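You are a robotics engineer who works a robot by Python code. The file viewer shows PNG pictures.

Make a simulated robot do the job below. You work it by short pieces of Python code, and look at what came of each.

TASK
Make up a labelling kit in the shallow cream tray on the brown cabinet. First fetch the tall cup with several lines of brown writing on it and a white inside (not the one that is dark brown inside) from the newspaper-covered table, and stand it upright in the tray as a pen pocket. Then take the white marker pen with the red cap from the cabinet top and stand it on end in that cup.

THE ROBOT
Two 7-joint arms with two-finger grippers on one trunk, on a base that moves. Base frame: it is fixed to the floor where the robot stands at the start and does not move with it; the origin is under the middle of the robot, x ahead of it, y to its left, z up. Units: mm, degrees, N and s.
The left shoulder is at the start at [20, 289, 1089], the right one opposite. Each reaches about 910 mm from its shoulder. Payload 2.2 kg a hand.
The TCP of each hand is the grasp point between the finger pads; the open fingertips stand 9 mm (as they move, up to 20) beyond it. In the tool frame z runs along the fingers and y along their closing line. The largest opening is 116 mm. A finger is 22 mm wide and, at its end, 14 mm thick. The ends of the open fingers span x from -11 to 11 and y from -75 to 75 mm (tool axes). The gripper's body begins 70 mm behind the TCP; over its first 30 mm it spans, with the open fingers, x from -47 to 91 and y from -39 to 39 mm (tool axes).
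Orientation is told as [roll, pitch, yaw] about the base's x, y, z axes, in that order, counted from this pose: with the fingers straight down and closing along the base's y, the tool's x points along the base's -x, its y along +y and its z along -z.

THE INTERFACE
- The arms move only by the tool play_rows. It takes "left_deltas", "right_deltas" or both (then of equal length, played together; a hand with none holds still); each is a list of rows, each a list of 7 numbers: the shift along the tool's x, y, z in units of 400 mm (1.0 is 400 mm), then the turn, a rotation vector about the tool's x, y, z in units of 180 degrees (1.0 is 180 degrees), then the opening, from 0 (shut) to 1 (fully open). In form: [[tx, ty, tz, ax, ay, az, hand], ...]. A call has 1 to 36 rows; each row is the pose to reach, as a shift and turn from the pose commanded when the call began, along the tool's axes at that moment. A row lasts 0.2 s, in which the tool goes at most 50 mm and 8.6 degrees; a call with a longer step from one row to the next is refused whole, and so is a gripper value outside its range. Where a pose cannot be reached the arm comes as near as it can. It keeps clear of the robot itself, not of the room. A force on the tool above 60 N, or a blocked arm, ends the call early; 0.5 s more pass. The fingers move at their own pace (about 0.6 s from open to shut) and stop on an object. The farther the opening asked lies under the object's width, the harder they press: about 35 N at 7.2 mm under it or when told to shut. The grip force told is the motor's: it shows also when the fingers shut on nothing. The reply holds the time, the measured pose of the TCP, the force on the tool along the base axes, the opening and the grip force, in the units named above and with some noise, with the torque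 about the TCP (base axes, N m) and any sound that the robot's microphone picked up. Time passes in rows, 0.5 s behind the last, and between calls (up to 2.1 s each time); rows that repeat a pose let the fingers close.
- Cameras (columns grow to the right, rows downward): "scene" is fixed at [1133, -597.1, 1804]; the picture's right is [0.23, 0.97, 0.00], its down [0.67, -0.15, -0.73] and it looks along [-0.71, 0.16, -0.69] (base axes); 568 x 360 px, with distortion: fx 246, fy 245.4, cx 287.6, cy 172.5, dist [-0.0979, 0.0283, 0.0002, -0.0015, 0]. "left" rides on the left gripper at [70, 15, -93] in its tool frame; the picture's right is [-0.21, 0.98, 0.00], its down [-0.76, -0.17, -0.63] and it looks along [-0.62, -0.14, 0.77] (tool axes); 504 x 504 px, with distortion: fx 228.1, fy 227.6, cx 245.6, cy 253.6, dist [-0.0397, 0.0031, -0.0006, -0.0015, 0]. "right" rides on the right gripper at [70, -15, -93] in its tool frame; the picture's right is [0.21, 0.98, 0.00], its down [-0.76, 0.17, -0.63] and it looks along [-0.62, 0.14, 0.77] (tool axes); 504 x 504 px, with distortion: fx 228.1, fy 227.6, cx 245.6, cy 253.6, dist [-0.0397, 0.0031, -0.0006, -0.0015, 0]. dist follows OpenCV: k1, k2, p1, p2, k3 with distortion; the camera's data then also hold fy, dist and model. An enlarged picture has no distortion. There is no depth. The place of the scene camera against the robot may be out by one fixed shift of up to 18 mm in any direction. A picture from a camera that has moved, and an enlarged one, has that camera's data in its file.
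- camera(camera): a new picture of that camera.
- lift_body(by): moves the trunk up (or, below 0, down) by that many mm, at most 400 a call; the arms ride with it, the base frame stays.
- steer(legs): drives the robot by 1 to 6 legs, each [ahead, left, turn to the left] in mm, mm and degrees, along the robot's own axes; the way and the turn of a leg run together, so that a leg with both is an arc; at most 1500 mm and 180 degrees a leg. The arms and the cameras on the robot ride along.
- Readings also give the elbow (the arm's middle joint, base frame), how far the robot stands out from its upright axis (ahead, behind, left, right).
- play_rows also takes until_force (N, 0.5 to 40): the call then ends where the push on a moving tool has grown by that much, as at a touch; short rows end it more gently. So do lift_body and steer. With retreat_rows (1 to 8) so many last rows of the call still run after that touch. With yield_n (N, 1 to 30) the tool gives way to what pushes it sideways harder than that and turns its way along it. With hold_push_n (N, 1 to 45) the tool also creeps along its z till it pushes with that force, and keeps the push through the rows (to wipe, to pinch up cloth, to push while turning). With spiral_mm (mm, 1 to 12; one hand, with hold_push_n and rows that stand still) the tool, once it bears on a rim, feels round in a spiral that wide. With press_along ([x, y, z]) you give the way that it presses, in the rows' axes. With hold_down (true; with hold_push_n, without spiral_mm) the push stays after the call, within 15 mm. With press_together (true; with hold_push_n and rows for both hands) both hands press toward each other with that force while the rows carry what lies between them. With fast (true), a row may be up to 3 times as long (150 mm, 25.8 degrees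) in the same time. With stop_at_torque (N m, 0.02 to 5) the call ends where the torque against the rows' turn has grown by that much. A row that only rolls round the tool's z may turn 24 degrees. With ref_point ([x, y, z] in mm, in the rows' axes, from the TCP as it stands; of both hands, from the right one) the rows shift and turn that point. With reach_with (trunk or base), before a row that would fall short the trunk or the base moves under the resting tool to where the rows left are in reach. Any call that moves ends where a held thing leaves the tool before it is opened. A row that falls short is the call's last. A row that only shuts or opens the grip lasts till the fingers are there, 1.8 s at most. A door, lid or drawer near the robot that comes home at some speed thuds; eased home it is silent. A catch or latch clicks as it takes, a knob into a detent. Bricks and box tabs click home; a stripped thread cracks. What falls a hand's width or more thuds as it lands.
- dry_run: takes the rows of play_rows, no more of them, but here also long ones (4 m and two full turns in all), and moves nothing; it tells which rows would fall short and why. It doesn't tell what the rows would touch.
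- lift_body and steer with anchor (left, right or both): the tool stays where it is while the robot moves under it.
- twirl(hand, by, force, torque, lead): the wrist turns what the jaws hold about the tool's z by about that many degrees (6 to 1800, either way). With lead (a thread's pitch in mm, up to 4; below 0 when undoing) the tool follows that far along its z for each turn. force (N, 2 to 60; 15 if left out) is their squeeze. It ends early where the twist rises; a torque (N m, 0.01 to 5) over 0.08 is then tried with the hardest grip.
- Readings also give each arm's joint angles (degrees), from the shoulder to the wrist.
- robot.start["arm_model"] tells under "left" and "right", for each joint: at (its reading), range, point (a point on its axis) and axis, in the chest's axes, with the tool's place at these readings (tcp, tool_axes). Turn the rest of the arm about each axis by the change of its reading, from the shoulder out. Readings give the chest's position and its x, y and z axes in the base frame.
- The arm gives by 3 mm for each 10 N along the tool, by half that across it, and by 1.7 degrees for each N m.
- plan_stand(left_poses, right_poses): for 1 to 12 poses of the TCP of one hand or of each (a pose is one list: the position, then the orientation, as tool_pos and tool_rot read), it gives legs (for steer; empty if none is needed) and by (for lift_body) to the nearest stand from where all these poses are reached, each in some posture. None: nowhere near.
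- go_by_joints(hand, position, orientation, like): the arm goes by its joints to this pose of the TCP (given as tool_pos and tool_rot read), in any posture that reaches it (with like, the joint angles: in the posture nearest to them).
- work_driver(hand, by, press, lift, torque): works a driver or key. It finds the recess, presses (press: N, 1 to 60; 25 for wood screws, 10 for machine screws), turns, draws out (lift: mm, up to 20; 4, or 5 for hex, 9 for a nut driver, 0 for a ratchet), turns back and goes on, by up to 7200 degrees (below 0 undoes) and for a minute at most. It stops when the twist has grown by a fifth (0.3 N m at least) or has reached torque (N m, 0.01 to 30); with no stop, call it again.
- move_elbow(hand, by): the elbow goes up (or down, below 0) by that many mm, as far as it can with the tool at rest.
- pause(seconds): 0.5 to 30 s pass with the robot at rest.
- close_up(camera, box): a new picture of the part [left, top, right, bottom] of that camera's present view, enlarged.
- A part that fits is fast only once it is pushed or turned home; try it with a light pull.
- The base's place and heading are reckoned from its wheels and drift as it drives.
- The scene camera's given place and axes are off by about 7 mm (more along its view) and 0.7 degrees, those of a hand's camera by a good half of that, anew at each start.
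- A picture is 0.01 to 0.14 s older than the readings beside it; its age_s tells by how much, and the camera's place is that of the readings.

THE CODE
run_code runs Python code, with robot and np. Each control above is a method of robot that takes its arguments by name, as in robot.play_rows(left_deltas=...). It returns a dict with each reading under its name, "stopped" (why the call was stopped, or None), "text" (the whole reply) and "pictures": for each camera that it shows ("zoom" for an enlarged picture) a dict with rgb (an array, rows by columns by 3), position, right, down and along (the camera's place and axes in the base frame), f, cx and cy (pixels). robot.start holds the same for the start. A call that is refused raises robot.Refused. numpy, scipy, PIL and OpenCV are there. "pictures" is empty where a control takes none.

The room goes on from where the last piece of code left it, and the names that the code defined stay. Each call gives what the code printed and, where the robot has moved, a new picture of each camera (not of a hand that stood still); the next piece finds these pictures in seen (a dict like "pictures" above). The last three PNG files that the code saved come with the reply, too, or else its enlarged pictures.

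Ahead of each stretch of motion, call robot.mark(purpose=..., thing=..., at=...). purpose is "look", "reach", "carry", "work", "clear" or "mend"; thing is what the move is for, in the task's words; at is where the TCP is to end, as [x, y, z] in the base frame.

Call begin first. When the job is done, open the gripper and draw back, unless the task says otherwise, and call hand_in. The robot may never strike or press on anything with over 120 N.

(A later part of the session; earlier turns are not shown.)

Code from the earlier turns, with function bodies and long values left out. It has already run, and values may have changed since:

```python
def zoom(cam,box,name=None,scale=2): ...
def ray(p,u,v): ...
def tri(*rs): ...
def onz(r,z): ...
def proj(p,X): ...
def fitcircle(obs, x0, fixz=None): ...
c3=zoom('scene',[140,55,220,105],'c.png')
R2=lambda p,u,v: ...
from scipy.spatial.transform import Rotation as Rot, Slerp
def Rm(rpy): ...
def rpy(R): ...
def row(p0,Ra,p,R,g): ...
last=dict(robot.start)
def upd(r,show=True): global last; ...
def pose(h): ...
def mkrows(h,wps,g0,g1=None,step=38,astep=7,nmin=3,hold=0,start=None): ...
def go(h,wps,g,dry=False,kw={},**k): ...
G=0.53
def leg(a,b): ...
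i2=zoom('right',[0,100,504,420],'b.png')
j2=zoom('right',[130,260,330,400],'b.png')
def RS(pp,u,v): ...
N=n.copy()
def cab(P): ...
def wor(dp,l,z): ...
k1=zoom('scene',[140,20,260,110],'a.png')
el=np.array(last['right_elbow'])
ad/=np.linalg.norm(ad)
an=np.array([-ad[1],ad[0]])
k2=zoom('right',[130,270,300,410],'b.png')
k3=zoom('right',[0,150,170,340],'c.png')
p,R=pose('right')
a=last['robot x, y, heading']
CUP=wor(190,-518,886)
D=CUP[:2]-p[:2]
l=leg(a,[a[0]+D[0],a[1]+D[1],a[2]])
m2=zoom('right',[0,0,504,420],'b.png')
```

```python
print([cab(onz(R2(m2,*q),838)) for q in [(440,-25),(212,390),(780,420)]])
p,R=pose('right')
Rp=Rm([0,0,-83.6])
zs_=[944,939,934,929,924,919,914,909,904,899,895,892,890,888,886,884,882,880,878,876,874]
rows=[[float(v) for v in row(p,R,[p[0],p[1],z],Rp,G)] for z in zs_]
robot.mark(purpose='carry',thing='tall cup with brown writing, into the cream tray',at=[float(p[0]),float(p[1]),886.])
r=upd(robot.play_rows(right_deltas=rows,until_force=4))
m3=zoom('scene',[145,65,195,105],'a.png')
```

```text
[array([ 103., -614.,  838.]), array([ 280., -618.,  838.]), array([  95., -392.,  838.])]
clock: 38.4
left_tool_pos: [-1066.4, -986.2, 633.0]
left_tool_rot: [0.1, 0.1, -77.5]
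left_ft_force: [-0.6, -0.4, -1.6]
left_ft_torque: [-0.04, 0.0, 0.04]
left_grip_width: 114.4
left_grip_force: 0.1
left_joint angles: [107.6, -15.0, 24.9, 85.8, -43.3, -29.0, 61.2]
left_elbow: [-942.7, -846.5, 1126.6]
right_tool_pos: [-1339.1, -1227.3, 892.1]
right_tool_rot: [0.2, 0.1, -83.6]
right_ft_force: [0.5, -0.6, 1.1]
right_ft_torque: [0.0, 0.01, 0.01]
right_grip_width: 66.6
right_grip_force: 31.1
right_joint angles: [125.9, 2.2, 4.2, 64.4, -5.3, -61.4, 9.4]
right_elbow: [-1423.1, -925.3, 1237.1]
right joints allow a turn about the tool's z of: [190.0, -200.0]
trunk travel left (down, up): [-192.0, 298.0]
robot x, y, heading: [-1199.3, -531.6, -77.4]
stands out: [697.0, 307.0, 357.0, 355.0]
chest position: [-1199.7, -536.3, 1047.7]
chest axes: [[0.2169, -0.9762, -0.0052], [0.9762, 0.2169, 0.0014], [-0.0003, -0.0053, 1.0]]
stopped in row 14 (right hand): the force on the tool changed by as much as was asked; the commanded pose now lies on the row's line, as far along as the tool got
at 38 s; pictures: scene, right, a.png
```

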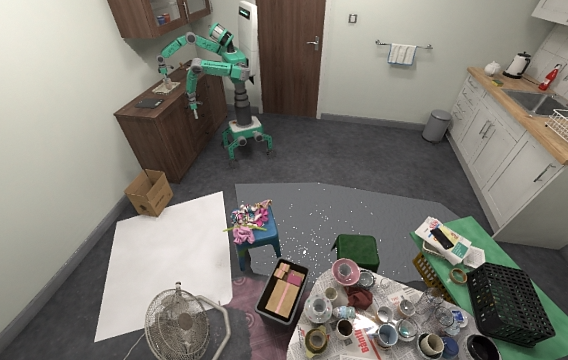

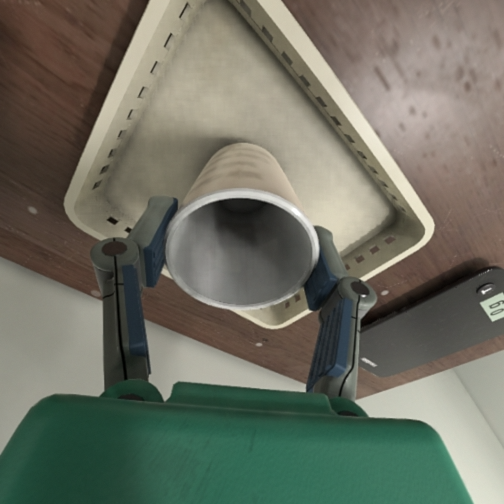

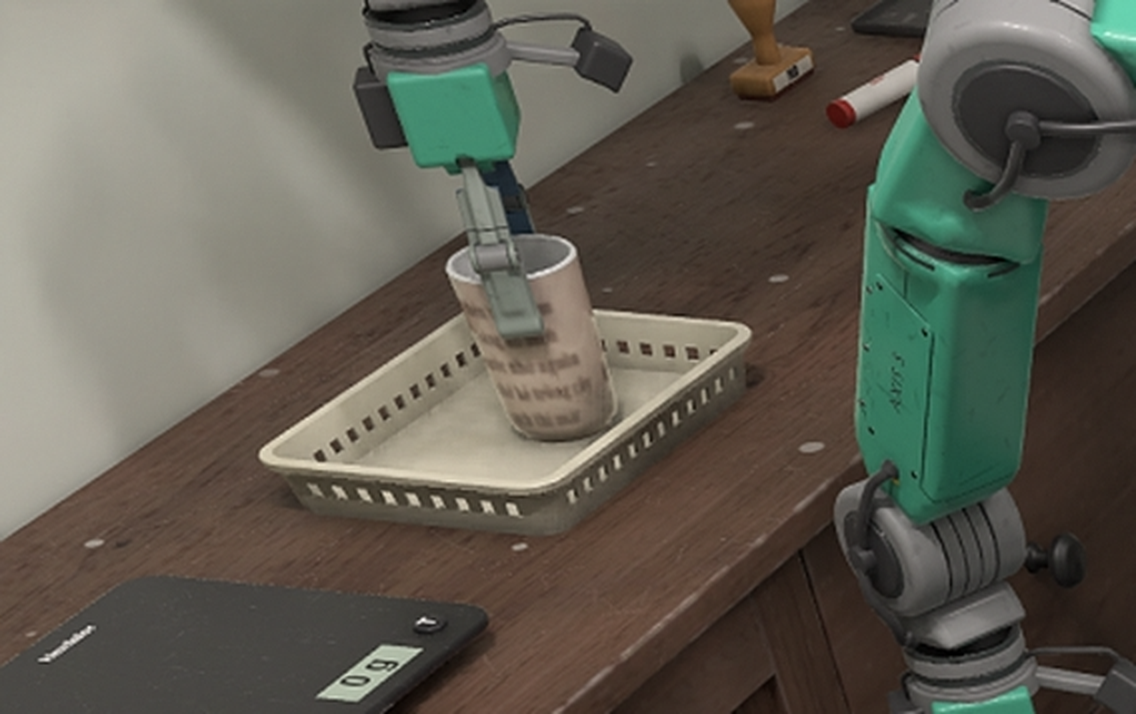

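```python
p,R=pose('right');CUP=np.array([p[0],p[1],907.])
def Rmk(m,t):
    m=np.r_[m[:2],0]/np.linalg.norm(m[:2]);t=np.radians(t);Z=np.array([0,0,1.])
    z=np.sin(t)*m-np.cos(t)*Z;x=np.cos(t)*m+np.sin(t)*Z
    return np.c_[x,np.cross(z,x),z]
mk=[onz(RS(c3,*q),813) for q in [(655,234),(750,183)]];print(mk,[cab(t) for t in mk])
mv=(mk[0]-mk[1]);mv/=np.linalg.norm(mv)
Rk=Rmk(mv,20); gp=mk[1]+20*mv
pre=gp-Rk[:,2]*90
sl=Slerp([0,1],Rot.from_matrix([R,Rk]))
wps=[(p+[0,0,25],R),(p+[0,0,50],R),(wor(175,-620,942),sl(.14).as_matrix()),(wor(185,-860,915),sl(.55).as_matrix()),(pre,Rk)]
rows=mkrows('right',wps,0.78,step=30,astep=7.5)
for i,rw in enumerate(rows):
    if i>=10: rw[6]=0.42
print(len(rows),cab(pre),rpy(Rk))
print(robot.dry_run(right_deltas=rows+[[float(v) for v in row(p,R,gp-Rk[:,2]*15,Rk,0.42)]])['text'])
print([ (cab(p+R@np.array(rw[:3])*400)) for rw in rows[:9]])
```

```text
[array([-1832.1, -1116.2,   813. ]), array([-1941.1, -1044.7,   813. ])] [array([  284., -1019.,   813.]), array([  262., -1147.,   813.])]
26 [  261. -1158.   898.] [  0.          20.         146.73659529]
every row is in reach
[array([ 186., -523.,  902.]), array([ 186., -523.,  925.]), array([ 186., -525.,  942.]), array([ 182., -548.,  942.]), array([ 178., -584.,  942.]), array([ 175., -619.,  942.]), array([ 174., -648.,  941.]), array([ 173., -677.,  939.]), array([ 173., -705.,  936.])]
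at 38 s; pictures: scene
```

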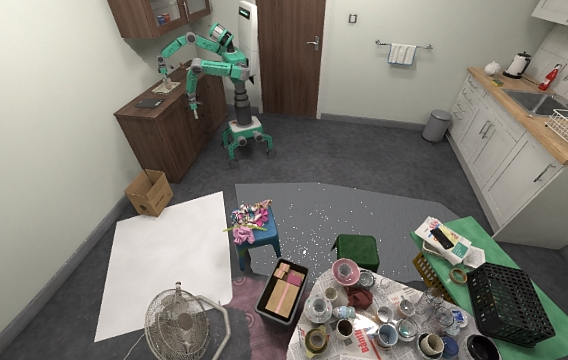

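```python
robot.mark(purpose='clear',thing='tall cup standing in the cream tray',at=[float(p[0]),float(p[1]),942.])
r=upd(robot.play_rows(right_deltas=[[0,0,0,0,0,0,0.78]]),False);print(r['right_grip_width'],r['right_tool_pos'],r['stopped'])
robot.mark(purpose='reach',thing='white marker pen with the red cap',at=[float(v) for v in gp])
r=upd(robot.play_rows(right_deltas=rows))
n1=zoom('right',[100,0,400,300],'a.png')
n2=zoom('scene',[135,25,235,110],'b.png')
```

```text
89.3 [-1339.5, -1227.8, 892.1] None
clock: 45.3
left_tool_pos: [-1066.4, -986.1, 633.0]
left_tool_rot: [0.1, 0.1, -77.5]
left_ft_force: [0.0, 0.3, 0.3]
left_ft_torque: [0.01, -0.01, 0.0]
left_grip_width: 114.4
left_grip_force: 0.1
left_joint angles: [107.4, -14.5, 24.9, 85.8, -43.3, -28.8, 60.9]
left_elbow: [-938.6, -844.2, 1125.9]
right_tool_pos: [-1948.5, -1039.7, 901.1]
right_tool_rot: [0.5, 19.8, 146.8]
right_ft_force: [-0.3, -1.3, -0.4]
right_ft_torque: [0.01, -0.03, 0.0]
right_grip_width: 47.5
right_grip_force: 0.0
right_joint angles: [145.4, 51.7, -50.4, 54.1, 20.9, -74.3, 61.9]
right_elbow: [-1741.8, -808.2, 1207.1]
right joints allow a turn about the tool's z of: [120.0, -250.0]
trunk travel left (down, up): [-192.0, 298.0]
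robot x, y, heading: [-1199.3, -531.6, -77.4]
stands out: [528.0, 306.0, 354.0, 945.0]
chest position: [-1204.1, -536.7, 1047.8]
chest axes: [[0.2169, -0.9762, -0.0037], [0.9762, 0.2168, 0.0048], [-0.0039, -0.0046, 1.0]]
at 45 s; pictures: scene, right, a.png, b.png
```

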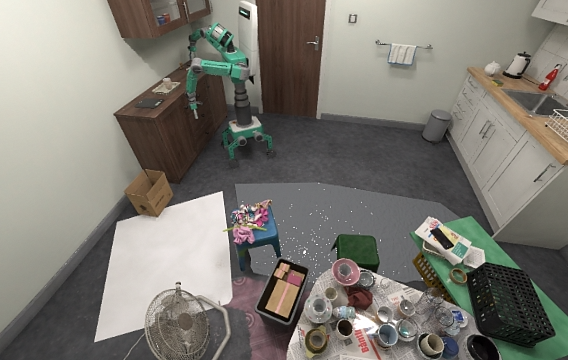

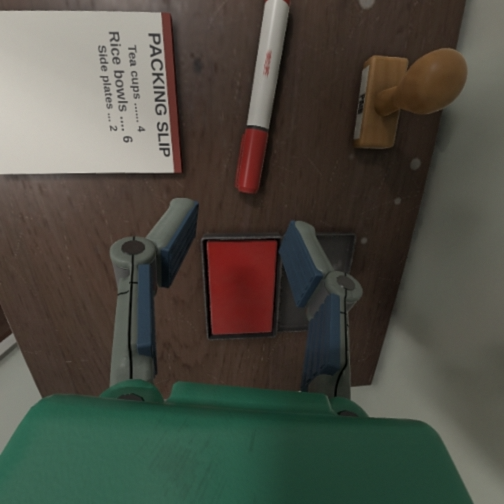

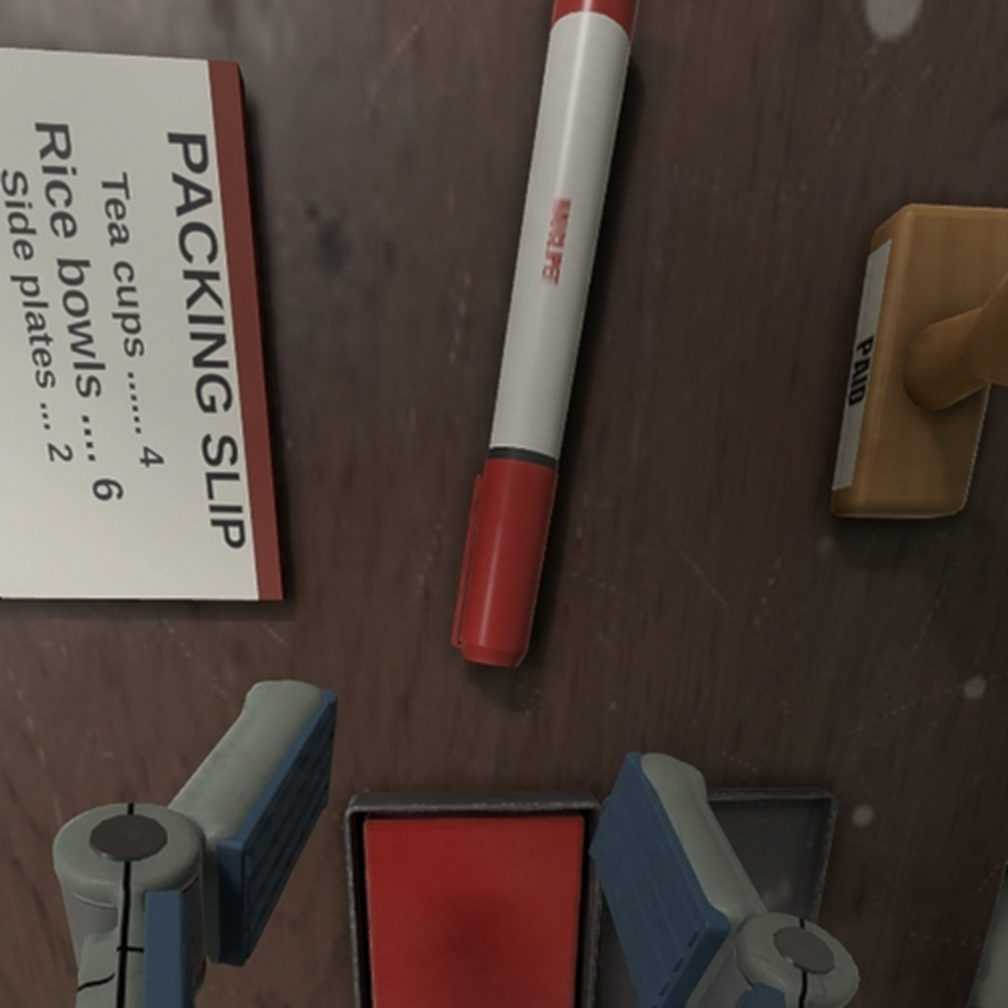

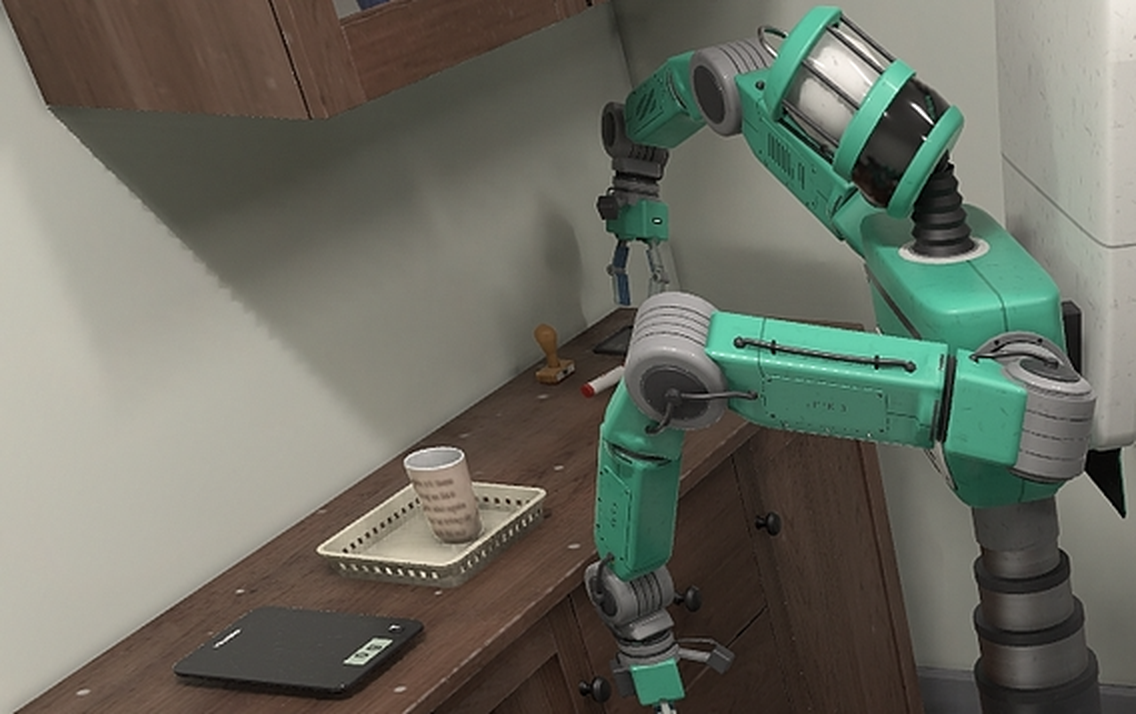

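```python
p,R=pose('right')
A=onz(R2(n1,493,660),812);B=onz(R2(n1,591,32),812);Cc=onz(R2(n1,522,462),812)
print(A,B,Cc,np.linalg.norm(A-B),np.linalg.norm(A-Cc),cab(A),cab(B))
print('dia',np.linalg.norm(onz(R2(n1,490,447),812)-onz(R2(n1,559,459),812)),np.linalg.norm(onz(R2(n1,462,560),812)-onz(R2(n1,540,573),812)))
print('cap mid',onz(R2(n1,501,566),812))
print('scene tri',tri(R2(n1,493,660),RS(c3,752,183)),tri(R2(n1,892,8),RS(c3,580,243)),tri(R2(n1,238,63),RS(c3,743,240)))
for u_,v_ in [(335,695),(329,778),(633,753),(590,850)]:
    o,d=R2(n1,u_,v_); o=R.T@(o-p); d=R.T@d
    print([(o+d*(z-o[2])/d[2]).round(1) for z in (10,15,20)])
print('slip corner',cab(onz(R2(n1,283,600),810)),'inkpad',cab(onz(R2(n1,480,795),804)),'stamp',cab(onz(R2(n1,833,515),804)))
print(np.degrees(np.arctan2(*(B-Cc)[1::-1])),np.degrees(np.arctan2(*(B-A)[1::-1])))
```

```text
[-1932.5 -1055.1   812. ] [-1820.5 -1121.6   812. ] [-1890.8 -1079.3   812. ] 130.25455846149876 48.213379885670804 [  268. -1135.   812.] [  284. -1006.   812.]
dia 17.464249196572975 20.615528128088194
cap mid [-1911.2 -1065.7   812. ]
scene tri (array([-1932.9, -1048.5,   815.5]), [6.5, 6.5]) (array([-1838.4, -1182. ,   810.4]), [3.3, 3.3]) (array([-1801.6, -1046. ,   812.7]), [3.8, 3.8])
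[array([ 14.5, -28.1,  10. ]), array([ 11.8, -28.7,  15. ]), array([  9.1, -29.3,  20. ])]
[array([ -1.3, -27.8,  10. ]), array([ -4.7, -28.3,  15. ]), array([ -8.2, -28.9,  20. ])]
[array([14.5, 21.1, 10. ]), array([11.8, 22.9, 15. ]), array([ 9.2, 24.7, 20. ])]
[array([-6.7, 20.4, 10. ]), array([-10.4,  22.2,  15. ]), array([-14.1,  23.9,  20. ])]
slip corner [  213. -1122.   810.] inkpad [  267. -1175.   804.] stamp [  361. -1095.   804.]
-31.035615749638247 -30.699722550814414
at 45 s; pictures: none, as the robot has not moved
```

```python
mv=np.array([np.cos(np.radians(-31)),np.sin(np.radians(-31)),0]);Rk=Rmk(mv,20)
gp=np.r_[A[:2],813.5]+20*mv+2.7*Rk[:,1]
T=gp-14.4*Rk[:,2];print(T)
robot.mark(purpose='reach',thing='white marker pen with the red cap',at=[float(v) for v in T])
r=go('right',[(T-16*Rk[:,2],Rk)],0.33,step=22)
p,R=pose('right')
rows=[[float(v) for v in row(p,R,T-s*Rk[:,2],Rk,0.33)] for s in (12,8,5,2.5,0)]
r=upd(robot.play_rows(right_deltas=rows,until_force=4),False)
print(r['right_tool_pos'],r['right_tool_rot'],r['right_ft_force'],r['stopped'],r['right_grip_width'])
o1=zoom('right',[100,60,400,360],'a.png')
```

```text
[-1920.96888294 -1065.1785043    827.03157374]
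clock: 46.9
left_tool_pos: [-1066.5, -986.1, 633.1]
left_tool_rot: [0.1, 0.1, -77.5]
left_ft_force: [-0.3, 0.5, -0.3]
left_ft_torque: [-0.06, 0.0, 0.02]
left_grip_width: 114.4
left_grip_force: 0.0
left_joint angles: [107.4, -14.6, 24.9, 85.9, -43.4, -28.8, 60.9]
left_elbow: [-941.2, -842.5, 1127.2]
right_tool_pos: [-1926.4, -1061.5, 842.2]
right_tool_rot: [-0.5, 20.1, 148.8]
right_ft_force: [-1.2, 0.2, 0.7]
right_ft_torque: [-0.01, 0.04, 0.04]
right_grip_width: 36.4
right_grip_force: 0.1
right_joint angles: [136.6, 53.6, -41.8, 54.3, 21.3, -69.8, 60.8]
right_elbow: [-1739.0, -829.7, 1178.9]
right joints allow a turn about the tool's z of: [120.0, -260.0]
trunk travel left (down, up): [-192.0, 298.0]
robot x, y, heading: [-1199.3, -531.6, -77.4]
stands out: [528.0, 306.0, 354.0, 934.0]
chest position: [-1204.1, -536.8, 1047.8]
chest axes: [[0.2168, -0.9762, -0.0037], [0.9762, 0.2168, 0.0048], [-0.0039, -0.0047, 1.0]]
[-1920.6, -1066.4, 824.0] [0.1, 20.3, 148.9] [-0.4, -0.4, 0.8] None 36.4
at 48 s; pictures: scene, right, a.png
```

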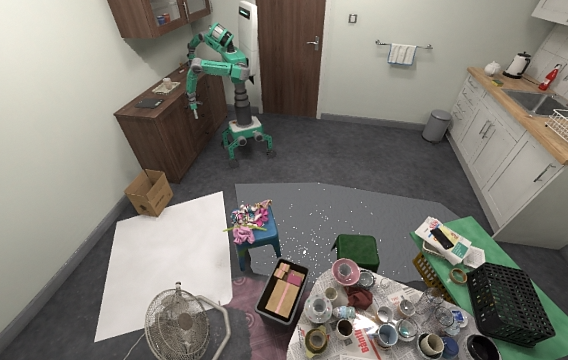

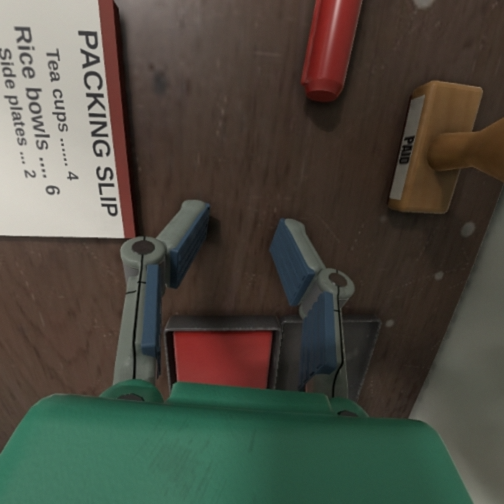

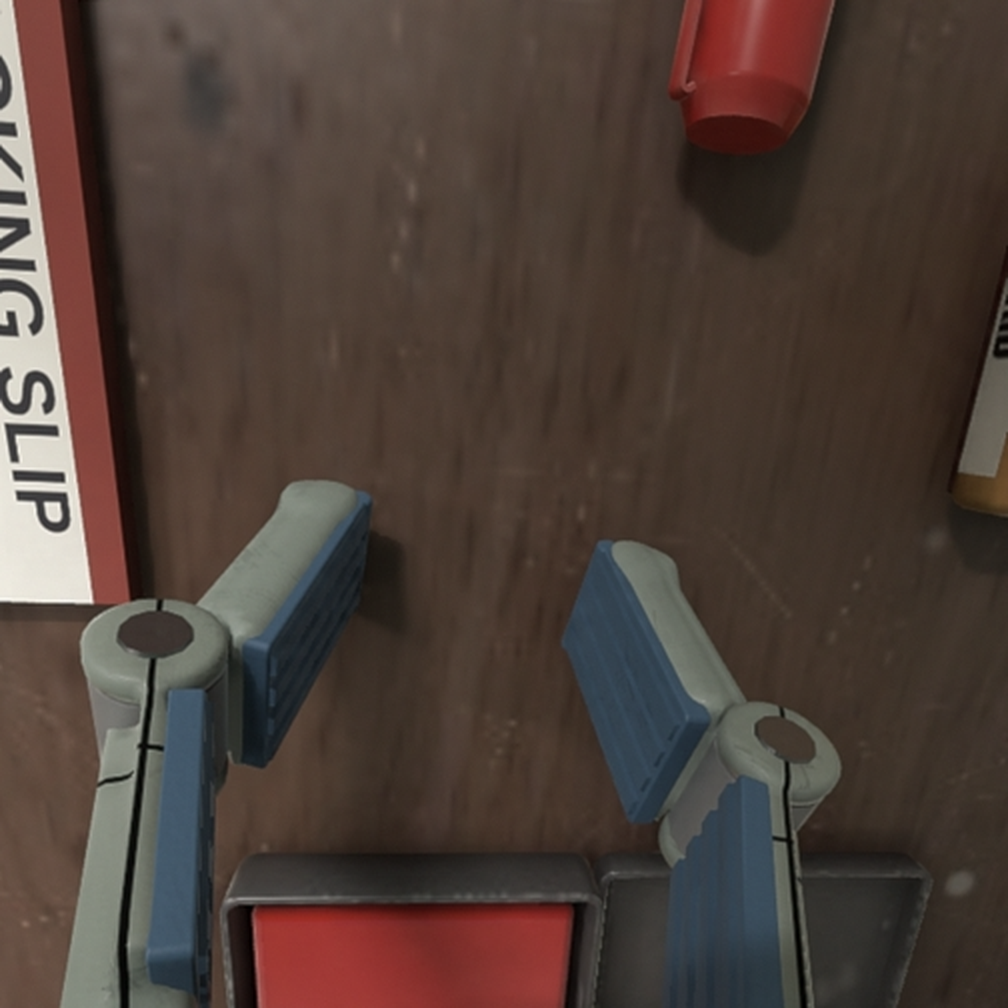

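```python
o2=zoom('right',[250,0,504,254],'a.png')
o3=zoom('scene',[160,50,210,90],'b.png')
o4=zoom('right',[250,0,504,254],'c.png')
print(np.abs(o2['rgb'].astype(int)-o4['rgb']).mean())
print('table',tri(R2(o1,960,883),R2(n1,862,815)),tri(R2(o1,935,541),R2(n1,824,546)),tri(R2(o1,130,603),R2(n1,283,600)))
print('cap end',onz(R2(o1,737,134),812),cab(onz(R2(o1,737,134),812)))
```

```text
2.7634322247417487
table (array([-2021.4, -1146.2,   804.3]), [0.5, 0.5]) (array([-1939.8, -1152.1,   802.7]), [0.6, 0.6]) (array([-1897.4, -1009.9,   812.7]), [0.9, 0.9])
cap end [-1863.5 -1124.9   812. ] [  304. -1044.   812.]
at 48 s; pictures: a.png, b.png, c.png
```

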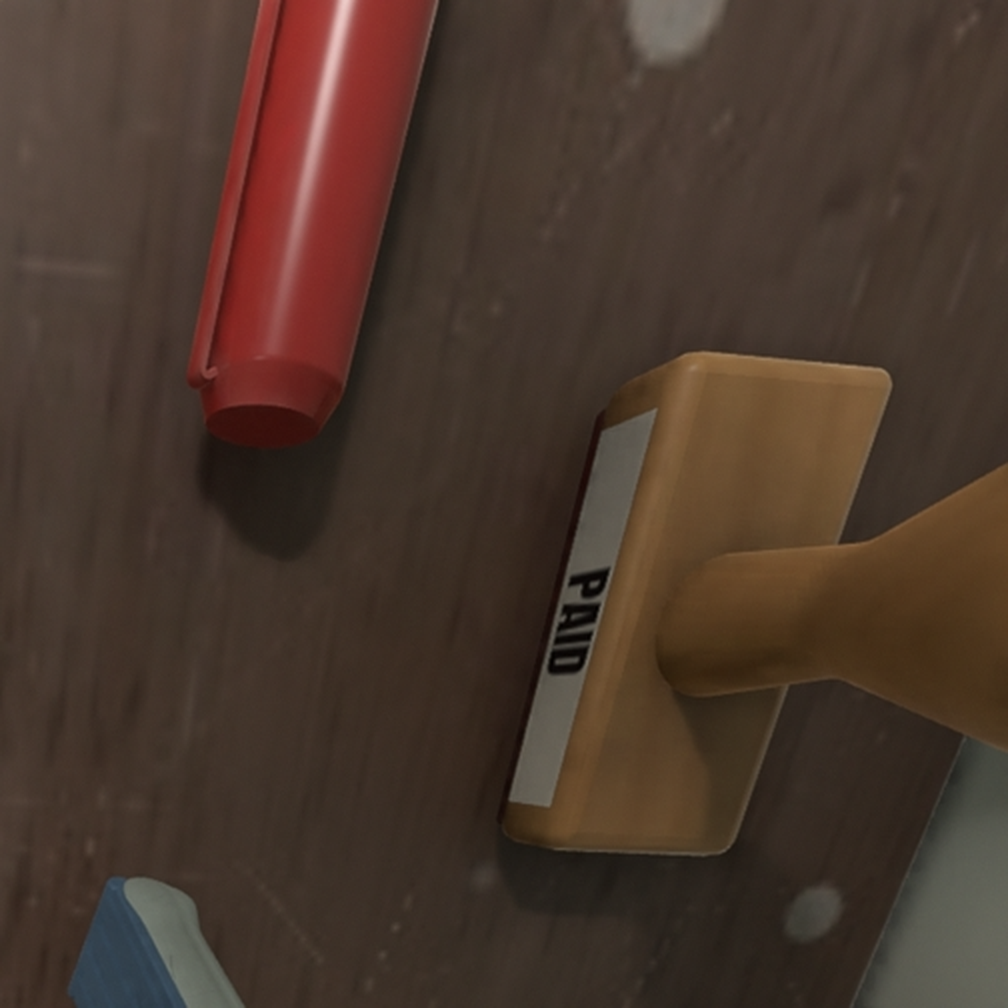

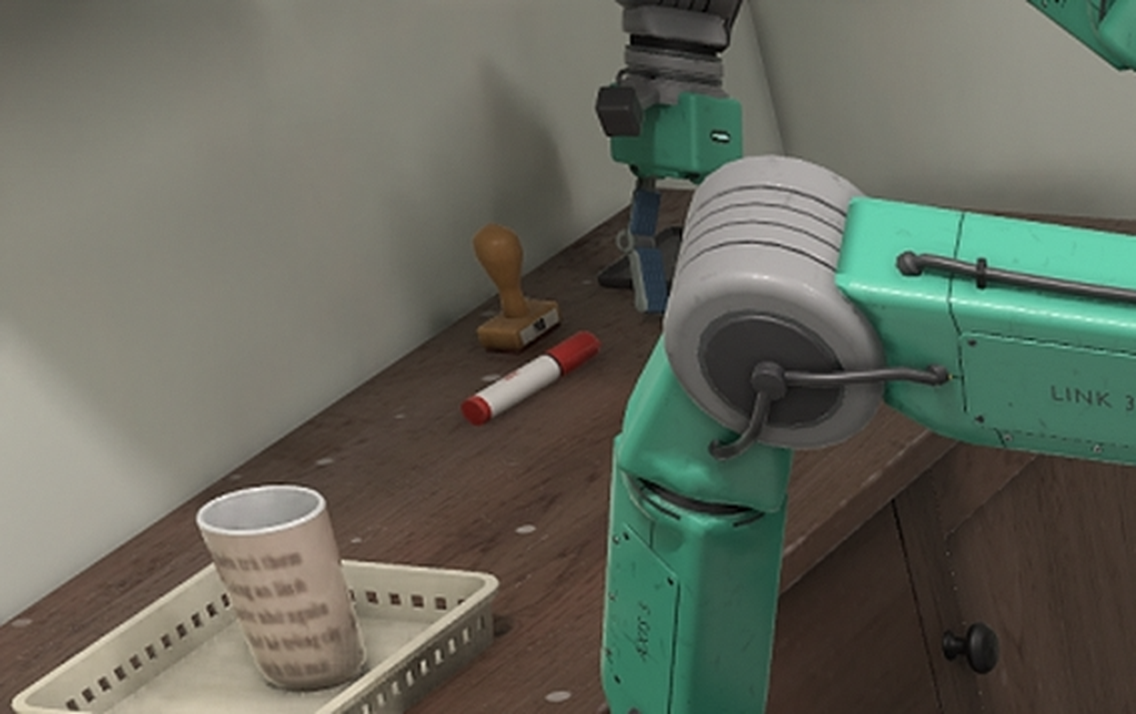

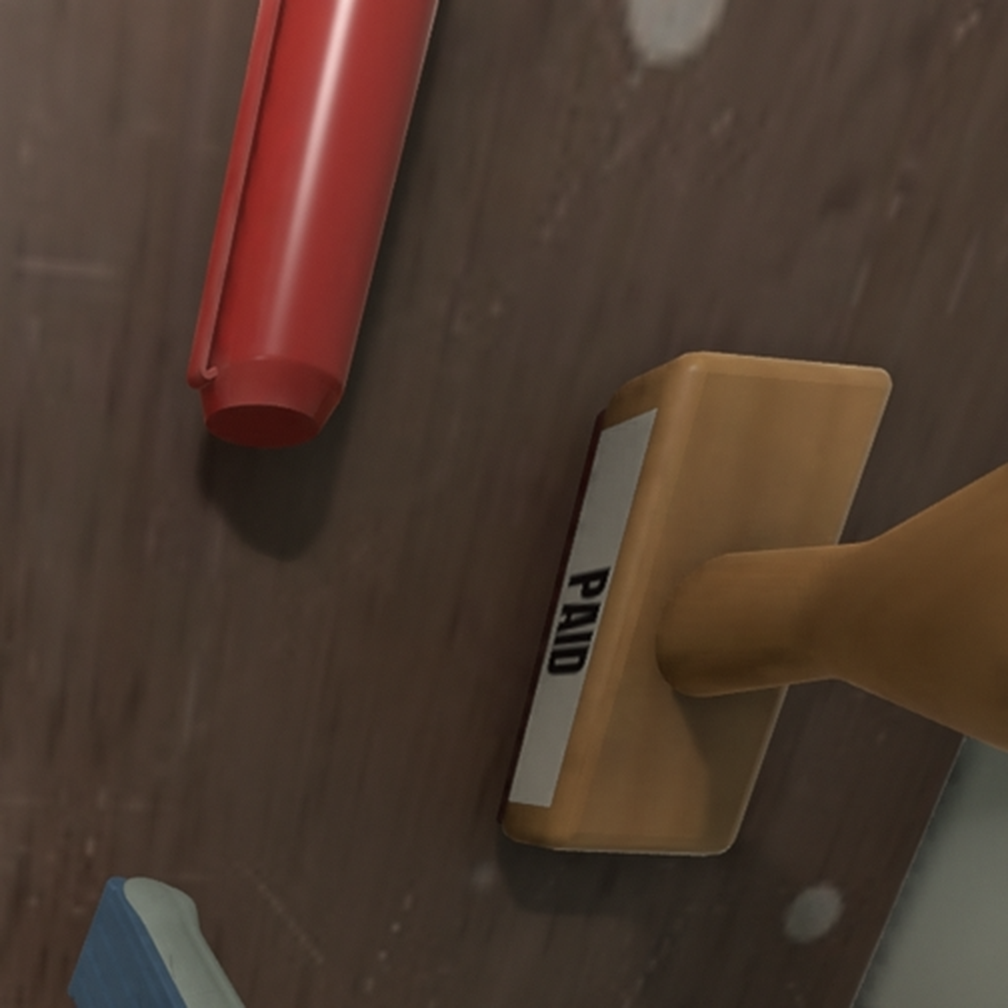

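```python
p,R=pose('right')
A=onz(R2(o2,264,425),813.5);M1=onz(R2(o2,276,372),813.5);M2=onz(R2(o2,352,5),813.5)
print(A,M1,M2,np.degrees(np.arctan2(*(M2-A)[1::-1])))
e_1=onz(R2(o2,346,385),816);e_2=onz(R2(o2,438,2),816);print('edge',np.degrees(np.arctan2(*(e_2-e_1)[1::-1])))
s1=onz(RS(o3,476,410),813);s2=onz(RS(o3,590,343),813);print(s1,s2,np.degrees(np.arctan2(*(s1-s2)[1::-1])))
full=robot.camera(camera='right')['pictures']['right']
K_=tri(RS(o3,498,250),R2(o2,1040,610));print('knob',K_,cab(K_[0]))
print('stamp base',cab(onz(R2(o2,503,825),806)),cab(onz(R2(o2,600,412),806)))
o,d=R2(o1,81,650); o=R.T@(o-p); d=R.T@d
print('knuckle',[(o+d*(x-o[0])/d[0]).round(1) for x in (6,10)])
print('rim scene',onz(RS(o3,262,508),907),CUP)
```

```text
[-1863.7 -1124.3   813.5] [-1858.5 -1127.1   813.5] [-1826.7 -1143.4   813.5] -27.303516571750333
edge -27.606677853087806
[-1766.9 -1182.1   813. ] [-1878.7 -1117.9   813. ] -29.866153691297292
knob (array([-1906.9, -1163.8,   867.6]), [1.7, 1.7]) [  358. -1068.   868.]
stamp base [  358. -1094.   806.] [  355. -1036.   806.]
knuckle [array([  6. , -53.5, -25.4]), array([ 10. , -51.3, -29.7])]
rim scene [-1361.5 -1231.6   907. ] [-1339.1 -1227.3   907. ]
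at 48 s; pictures: none, as the robot has not moved
```

```python
f1_=dict(full); f1_.update({k:n1[k] for k in('position','right','down','along')})
KN,e_=tri(ray(f1_,439,78),RS(o3,498,246),RS(c3,583,139));print(KN,e_,cab(KN))
ang=np.radians(-28.2);mv=np.array([np.cos(ang),np.sin(ang),0]);Rk0=Rmk(mv,18)
Rk=Rot.from_rotvec(mv*np.radians(4)).as_matrix()@Rk0
if (-Rk[:2,2])@N<(-Rk0[:2,2])@N: Rk=Rot.from_rotvec(-mv*np.radians(4)).as_matrix()@Rk0
gp=np.r_[A[:2],813.5]+30*mv+2.0*Rk0[:,1]
T=gp-13.8*Rk[:,2];print(T,cab(T),rpy(Rk))
Tc=cab(T)
wps=[(wor(278,-1085,845),Slerp([0,1],Rot.from_matrix([R,Rk]))(.5).as_matrix()),(wor(291,-1030,851),Rk),(T+[0,0,24],Rk)]
rows=mkrows('right',wps,0.30,step=20)
hp=[[x,y,z] for x in(-11,0,11) for y,z in [(31,17),(33,0),(40,-17),(47,-27),(45,-38),(42,-50),(38,-65)]]+[[x,39,z] for x in range(-47,48,10) for z in(-70,-85)]
hp=np.array(hp,float)
def clr(P,Rr): return round(float(np.linalg.norm(P+hp@Rr.T-KN,axis=1).min()-17),1)
print([clr(p+R@np.array(rw[:3])*400,R@Rot.from_rotvec(np.array(rw[3:6])*np.pi).as_matrix()) for rw in rows],clr(T,Rk),clr(T+[0,0,12],Rk))
print(robot.dry_run(right_deltas=rows)['text'])
```

```text
[-1907.  -1166.8   873.2] [6.3, 3.2, 3.3] [  360. -1067.   873.]
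[-1841.53162707 -1137.41711323   826.59260911] [  307. -1019.   827.] [  4.20512845  17.9546569  153.09840099]
[50.3, 38.8, 26.0, 18.4, 16.6, 12.8, 10.5, 10.7] 8.4 8.9
every row is in reach
at 48 s; pictures: scene
```

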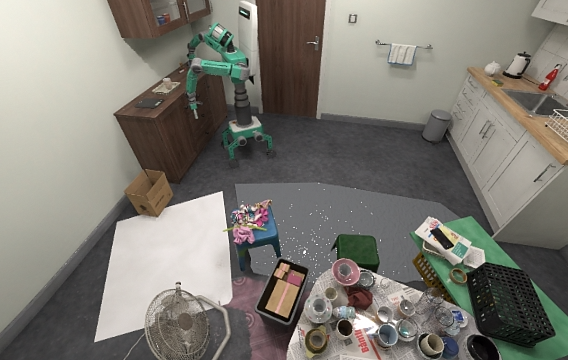

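```python
gp=gp+2*mv;T=T+2*mv
wps=[(wor(276,-1085,846),wps[0][1]),(wor(289,-1027,852),Rk),(T+[0,0,24],Rk)]
robot.mark(purpose='mend',thing='white marker pen with the red cap, at its new place',at=[float(v) for v in T])
r=go('right',wps,0.30,step=20)
q1=zoom('right',[100,0,450,350],'a.png')
```

```text
clock: 50.6
left_tool_pos: [-1066.6, -986.1, 633.1]
left_tool_rot: [0.1, 0.1, -77.5]
left_ft_force: [0.3, 0.0, 0.6]
left_ft_torque: [0.04, -0.01, -0.03]
left_grip_width: 114.4
left_grip_force: 0.1
left_joint angles: [107.5, -14.6, 24.9, 85.9, -43.3, -28.8, 61.0]
left_elbow: [-941.2, -842.5, 1127.2]
right_tool_pos: [-1837.7, -1136.6, 851.7]
right_tool_rot: [4.3, 17.7, 153.4]
right_ft_force: [0.8, 0.3, -0.5]
right_ft_torque: [0.0, -0.02, 0.01]
right_grip_width: 33.6
right_grip_force: 0.0
right_joint angles: [134.7, 42.4, -35.7, 64.0, 23.4, -59.2, 64.2]
right_elbow: [-1685.7, -861.8, 1213.7]
right joints allow a turn about the tool's z of: [120.0, -270.0]
trunk travel left (down, up): [-192.0, 298.0]
robot x, y, heading: [-1199.4, -531.7, -77.4]
stands out: [528.0, 306.0, 354.0, 852.0]
chest position: [-1203.6, -537.1, 1047.8]
chest axes: [[0.2169, -0.9762, -0.0041], [0.9762, 0.2169, 0.0044], [-0.0034, -0.005, 1.0]]
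at 51 s; pictures: scene, right, a.png
```

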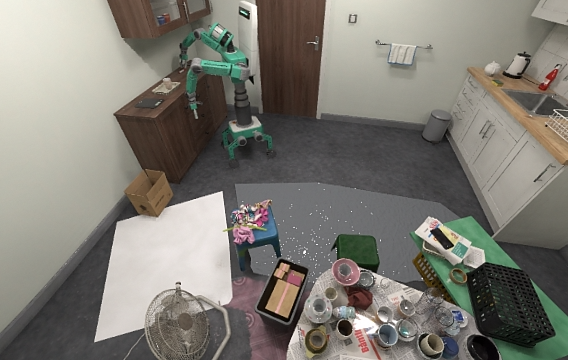

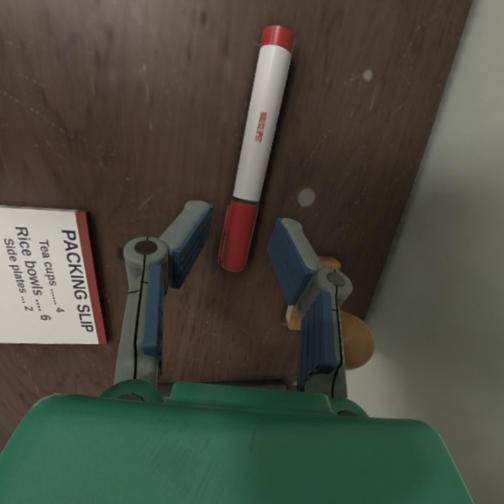

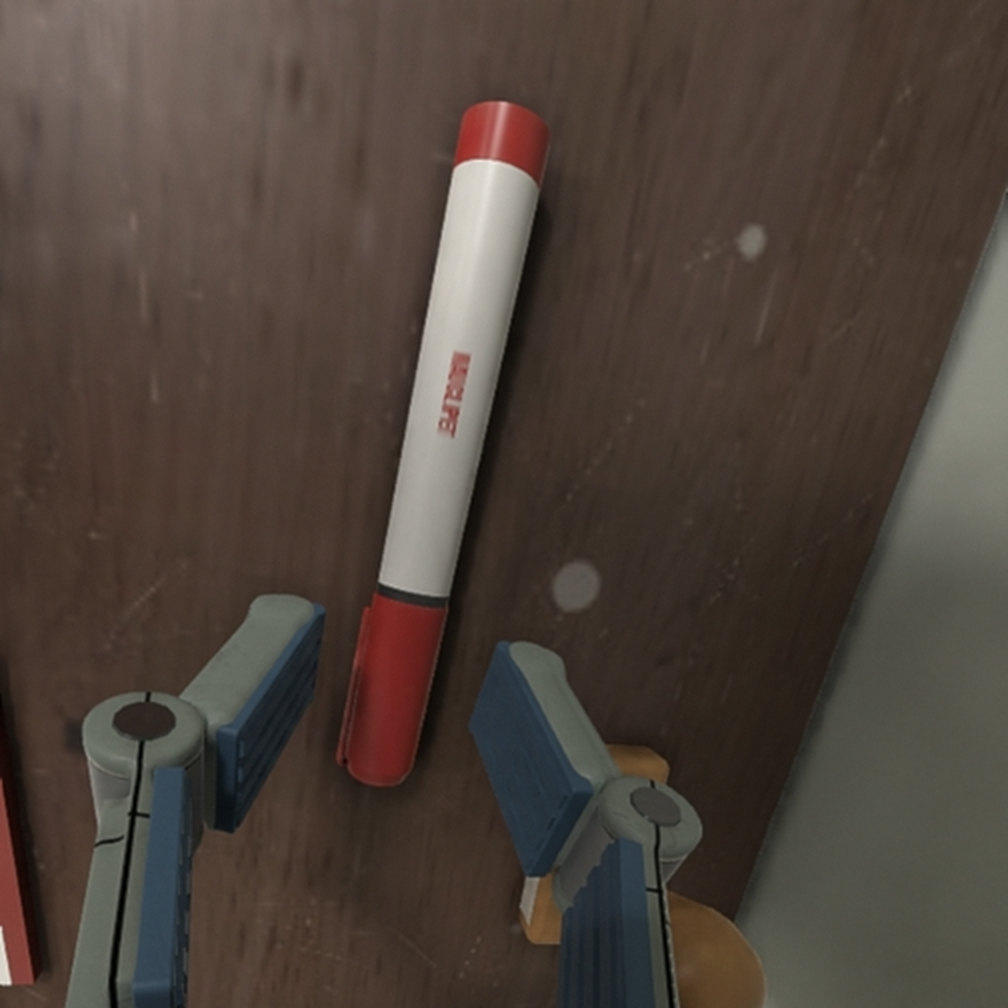

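```python
p,R=pose('right')
A=onz(R2(q1,378,768),813.5);Cc=onz(R2(q1,409,608),813.5);B=onz(R2(q1,506,124),812.5)
print(A,Cc,B,np.linalg.norm(A-B),np.degrees(np.arctan2(*(B-A)[1::-1])))
mv=B-A;mv[2]=0;mv/=np.linalg.norm(mv)
gp=A+32*mv+2.0*Rk0[:,1];T2=gp-13.8*Rk[:,2];print(T,T2)
assert np.linalg.norm(T-T2)<5
T=T2
robot.mark(purpose='reach',thing='white marker pen with the red cap',at=[float(v) for v in T])
rows=[[float(v) for v in row(p,R,T+[0,0,s],Rk,0.30)] for s in (20,15,10,6,3,0)]
r=upd(robot.play_rows(right_deltas=rows,until_force=4),False)
print(r['right_tool_pos'],r['right_tool_rot'],r['right_ft_force'],r['stopped'],r['right_grip_width'])
q2=zoom('right',[100,0,450,350],'a.png')
```

```text
[-1864.2 -1124.5   813.5] [-1825.3 -1144.6   813.5] [-1742.1 -1188.4   812.5] 137.8137148472533 -27.624930082953977
[-1839.76902017 -1138.36221476   826.59260911] [-1840.11866952 -1138.27840113   826.59260911]
[-1842.3, -1139.6, 827.2] [4.3, 17.8, 153.4] [0.2, -1.3, -0.5] None 33.6
at 52 s; pictures: scene, right, a.png
```

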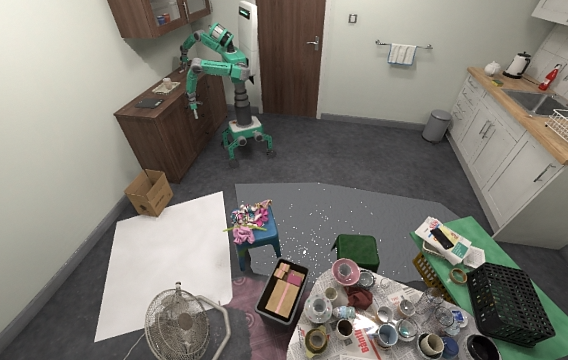

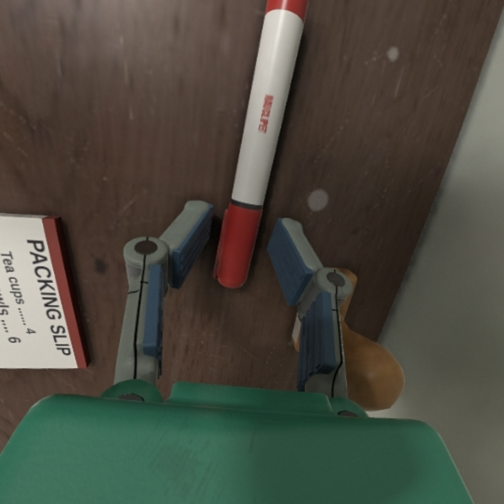

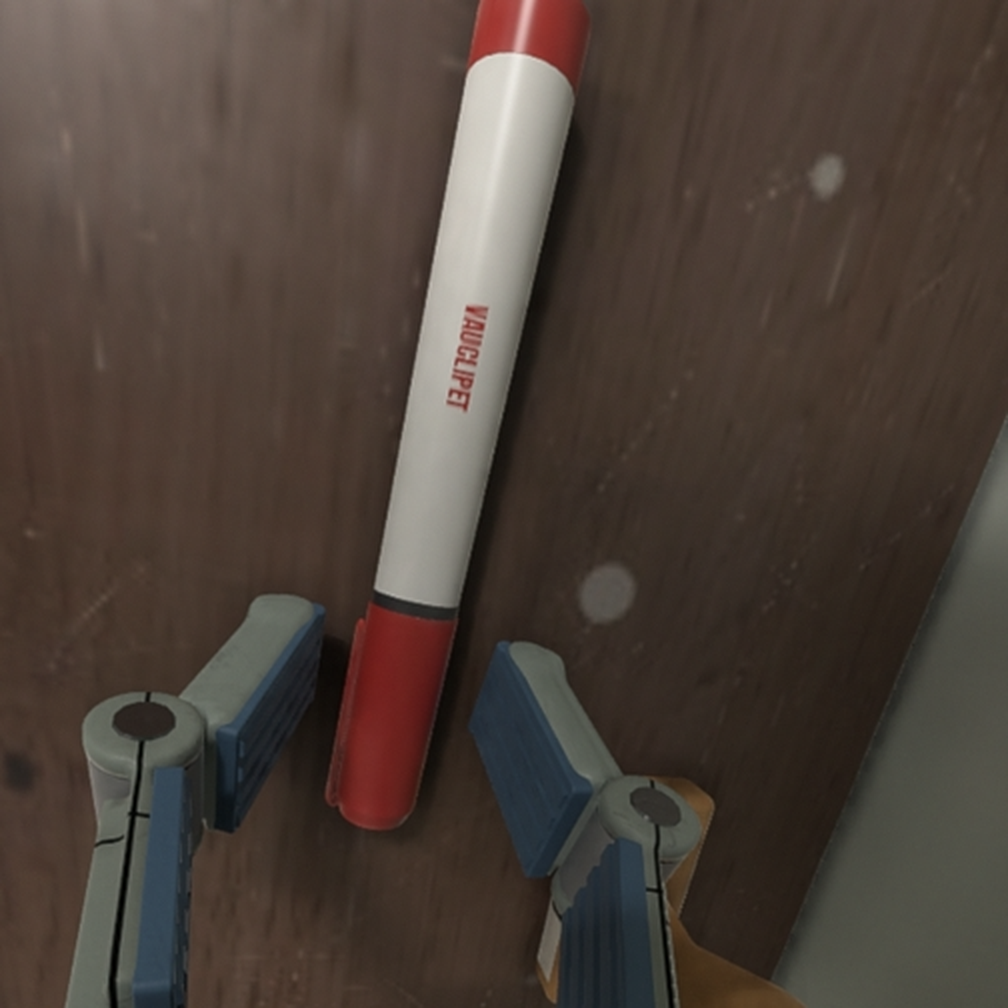

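```python
p,R=pose('right')
GM=0.108
rows=[[float(v) for v in row(p,R,p+[0,0,-2.2],R,g)] for g in (GM,GM,GM)]
r=upd(robot.play_rows(right_deltas=rows),False)
print(r['right_tool_pos'],r['right_tool_rot'],r['right_ft_force'],r['stopped'],r['right_grip_width'],r['right_grip_force'])
pg,Rg=pose('right')
q3=zoom('right',[100,0,450,350],'a.png')
if 14<r['right_grip_width']<23 and r['right_grip_force']>10:
    robot.mark(purpose='carry',thing='white marker pen with the red cap, to the cup',at=[float(CUP[0]),float(CUP[1]),925.])
    r=go('right',[(pg+[0,0,15]+3*np.r_[N,0]+3*mv,Rg),(wor(270,-985,875),Rg)],GM,step=22)
    q4=zoom('right',[100,0,450,350],'b.png')
    q5=zoom('scene',[160,45,210,85],'c.png')
```

```text
[-1842.1, -1138.9, 825.3] [4.2, 17.9, 152.8] [-0.3, 0.4, 0.6] None 19.1 26.2
clock: 54.4
left_tool_pos: [-1066.4, -986.2, 633.0]
left_tool_rot: [0.1, 0.1, -77.5]
left_ft_force: [-0.3, -0.3, -0.2]
left_ft_torque: [-0.01, 0.01, 0.02]
left_grip_width: 114.4
left_grip_force: 0.0
left_joint angles: [107.4, -14.6, 24.9, 85.8, -43.3, -28.9, 61.0]
left_elbow: [-941.2, -842.5, 1127.2]
right_tool_pos: [-1794.6, -1116.0, 874.4]
right_tool_rot: [4.1, 17.6, 152.8]
right_ft_force: [-0.3, 0.2, 0.1]
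right_ft_torque: [0.02, 0.02, 0.0]
right_grip_width: 19.1
right_grip_force: 34.2
right_joint angles: [143.1, 36.2, -39.1, 78.1, 23.8, -53.6, 64.6]
right_elbow: [-1661.9, -846.7, 1260.9]
right joints allow a turn about the tool's z of: [130.0, -280.0]
trunk travel left (down, up): [-192.0, 298.0]
robot x, y, heading: [-1199.3, -531.6, -77.4]
stands out: [528.0, 306.0, 355.0, 804.0]
chest position: [-1201.9, -535.9, 1046.9]
chest axes: [[0.2169, -0.9762, -0.0041], [0.9762, 0.2168, 0.004], [-0.003, -0.0049, 1.0]]
at 54 s; pictures: scene, right, a.png, b.png, c.png
```

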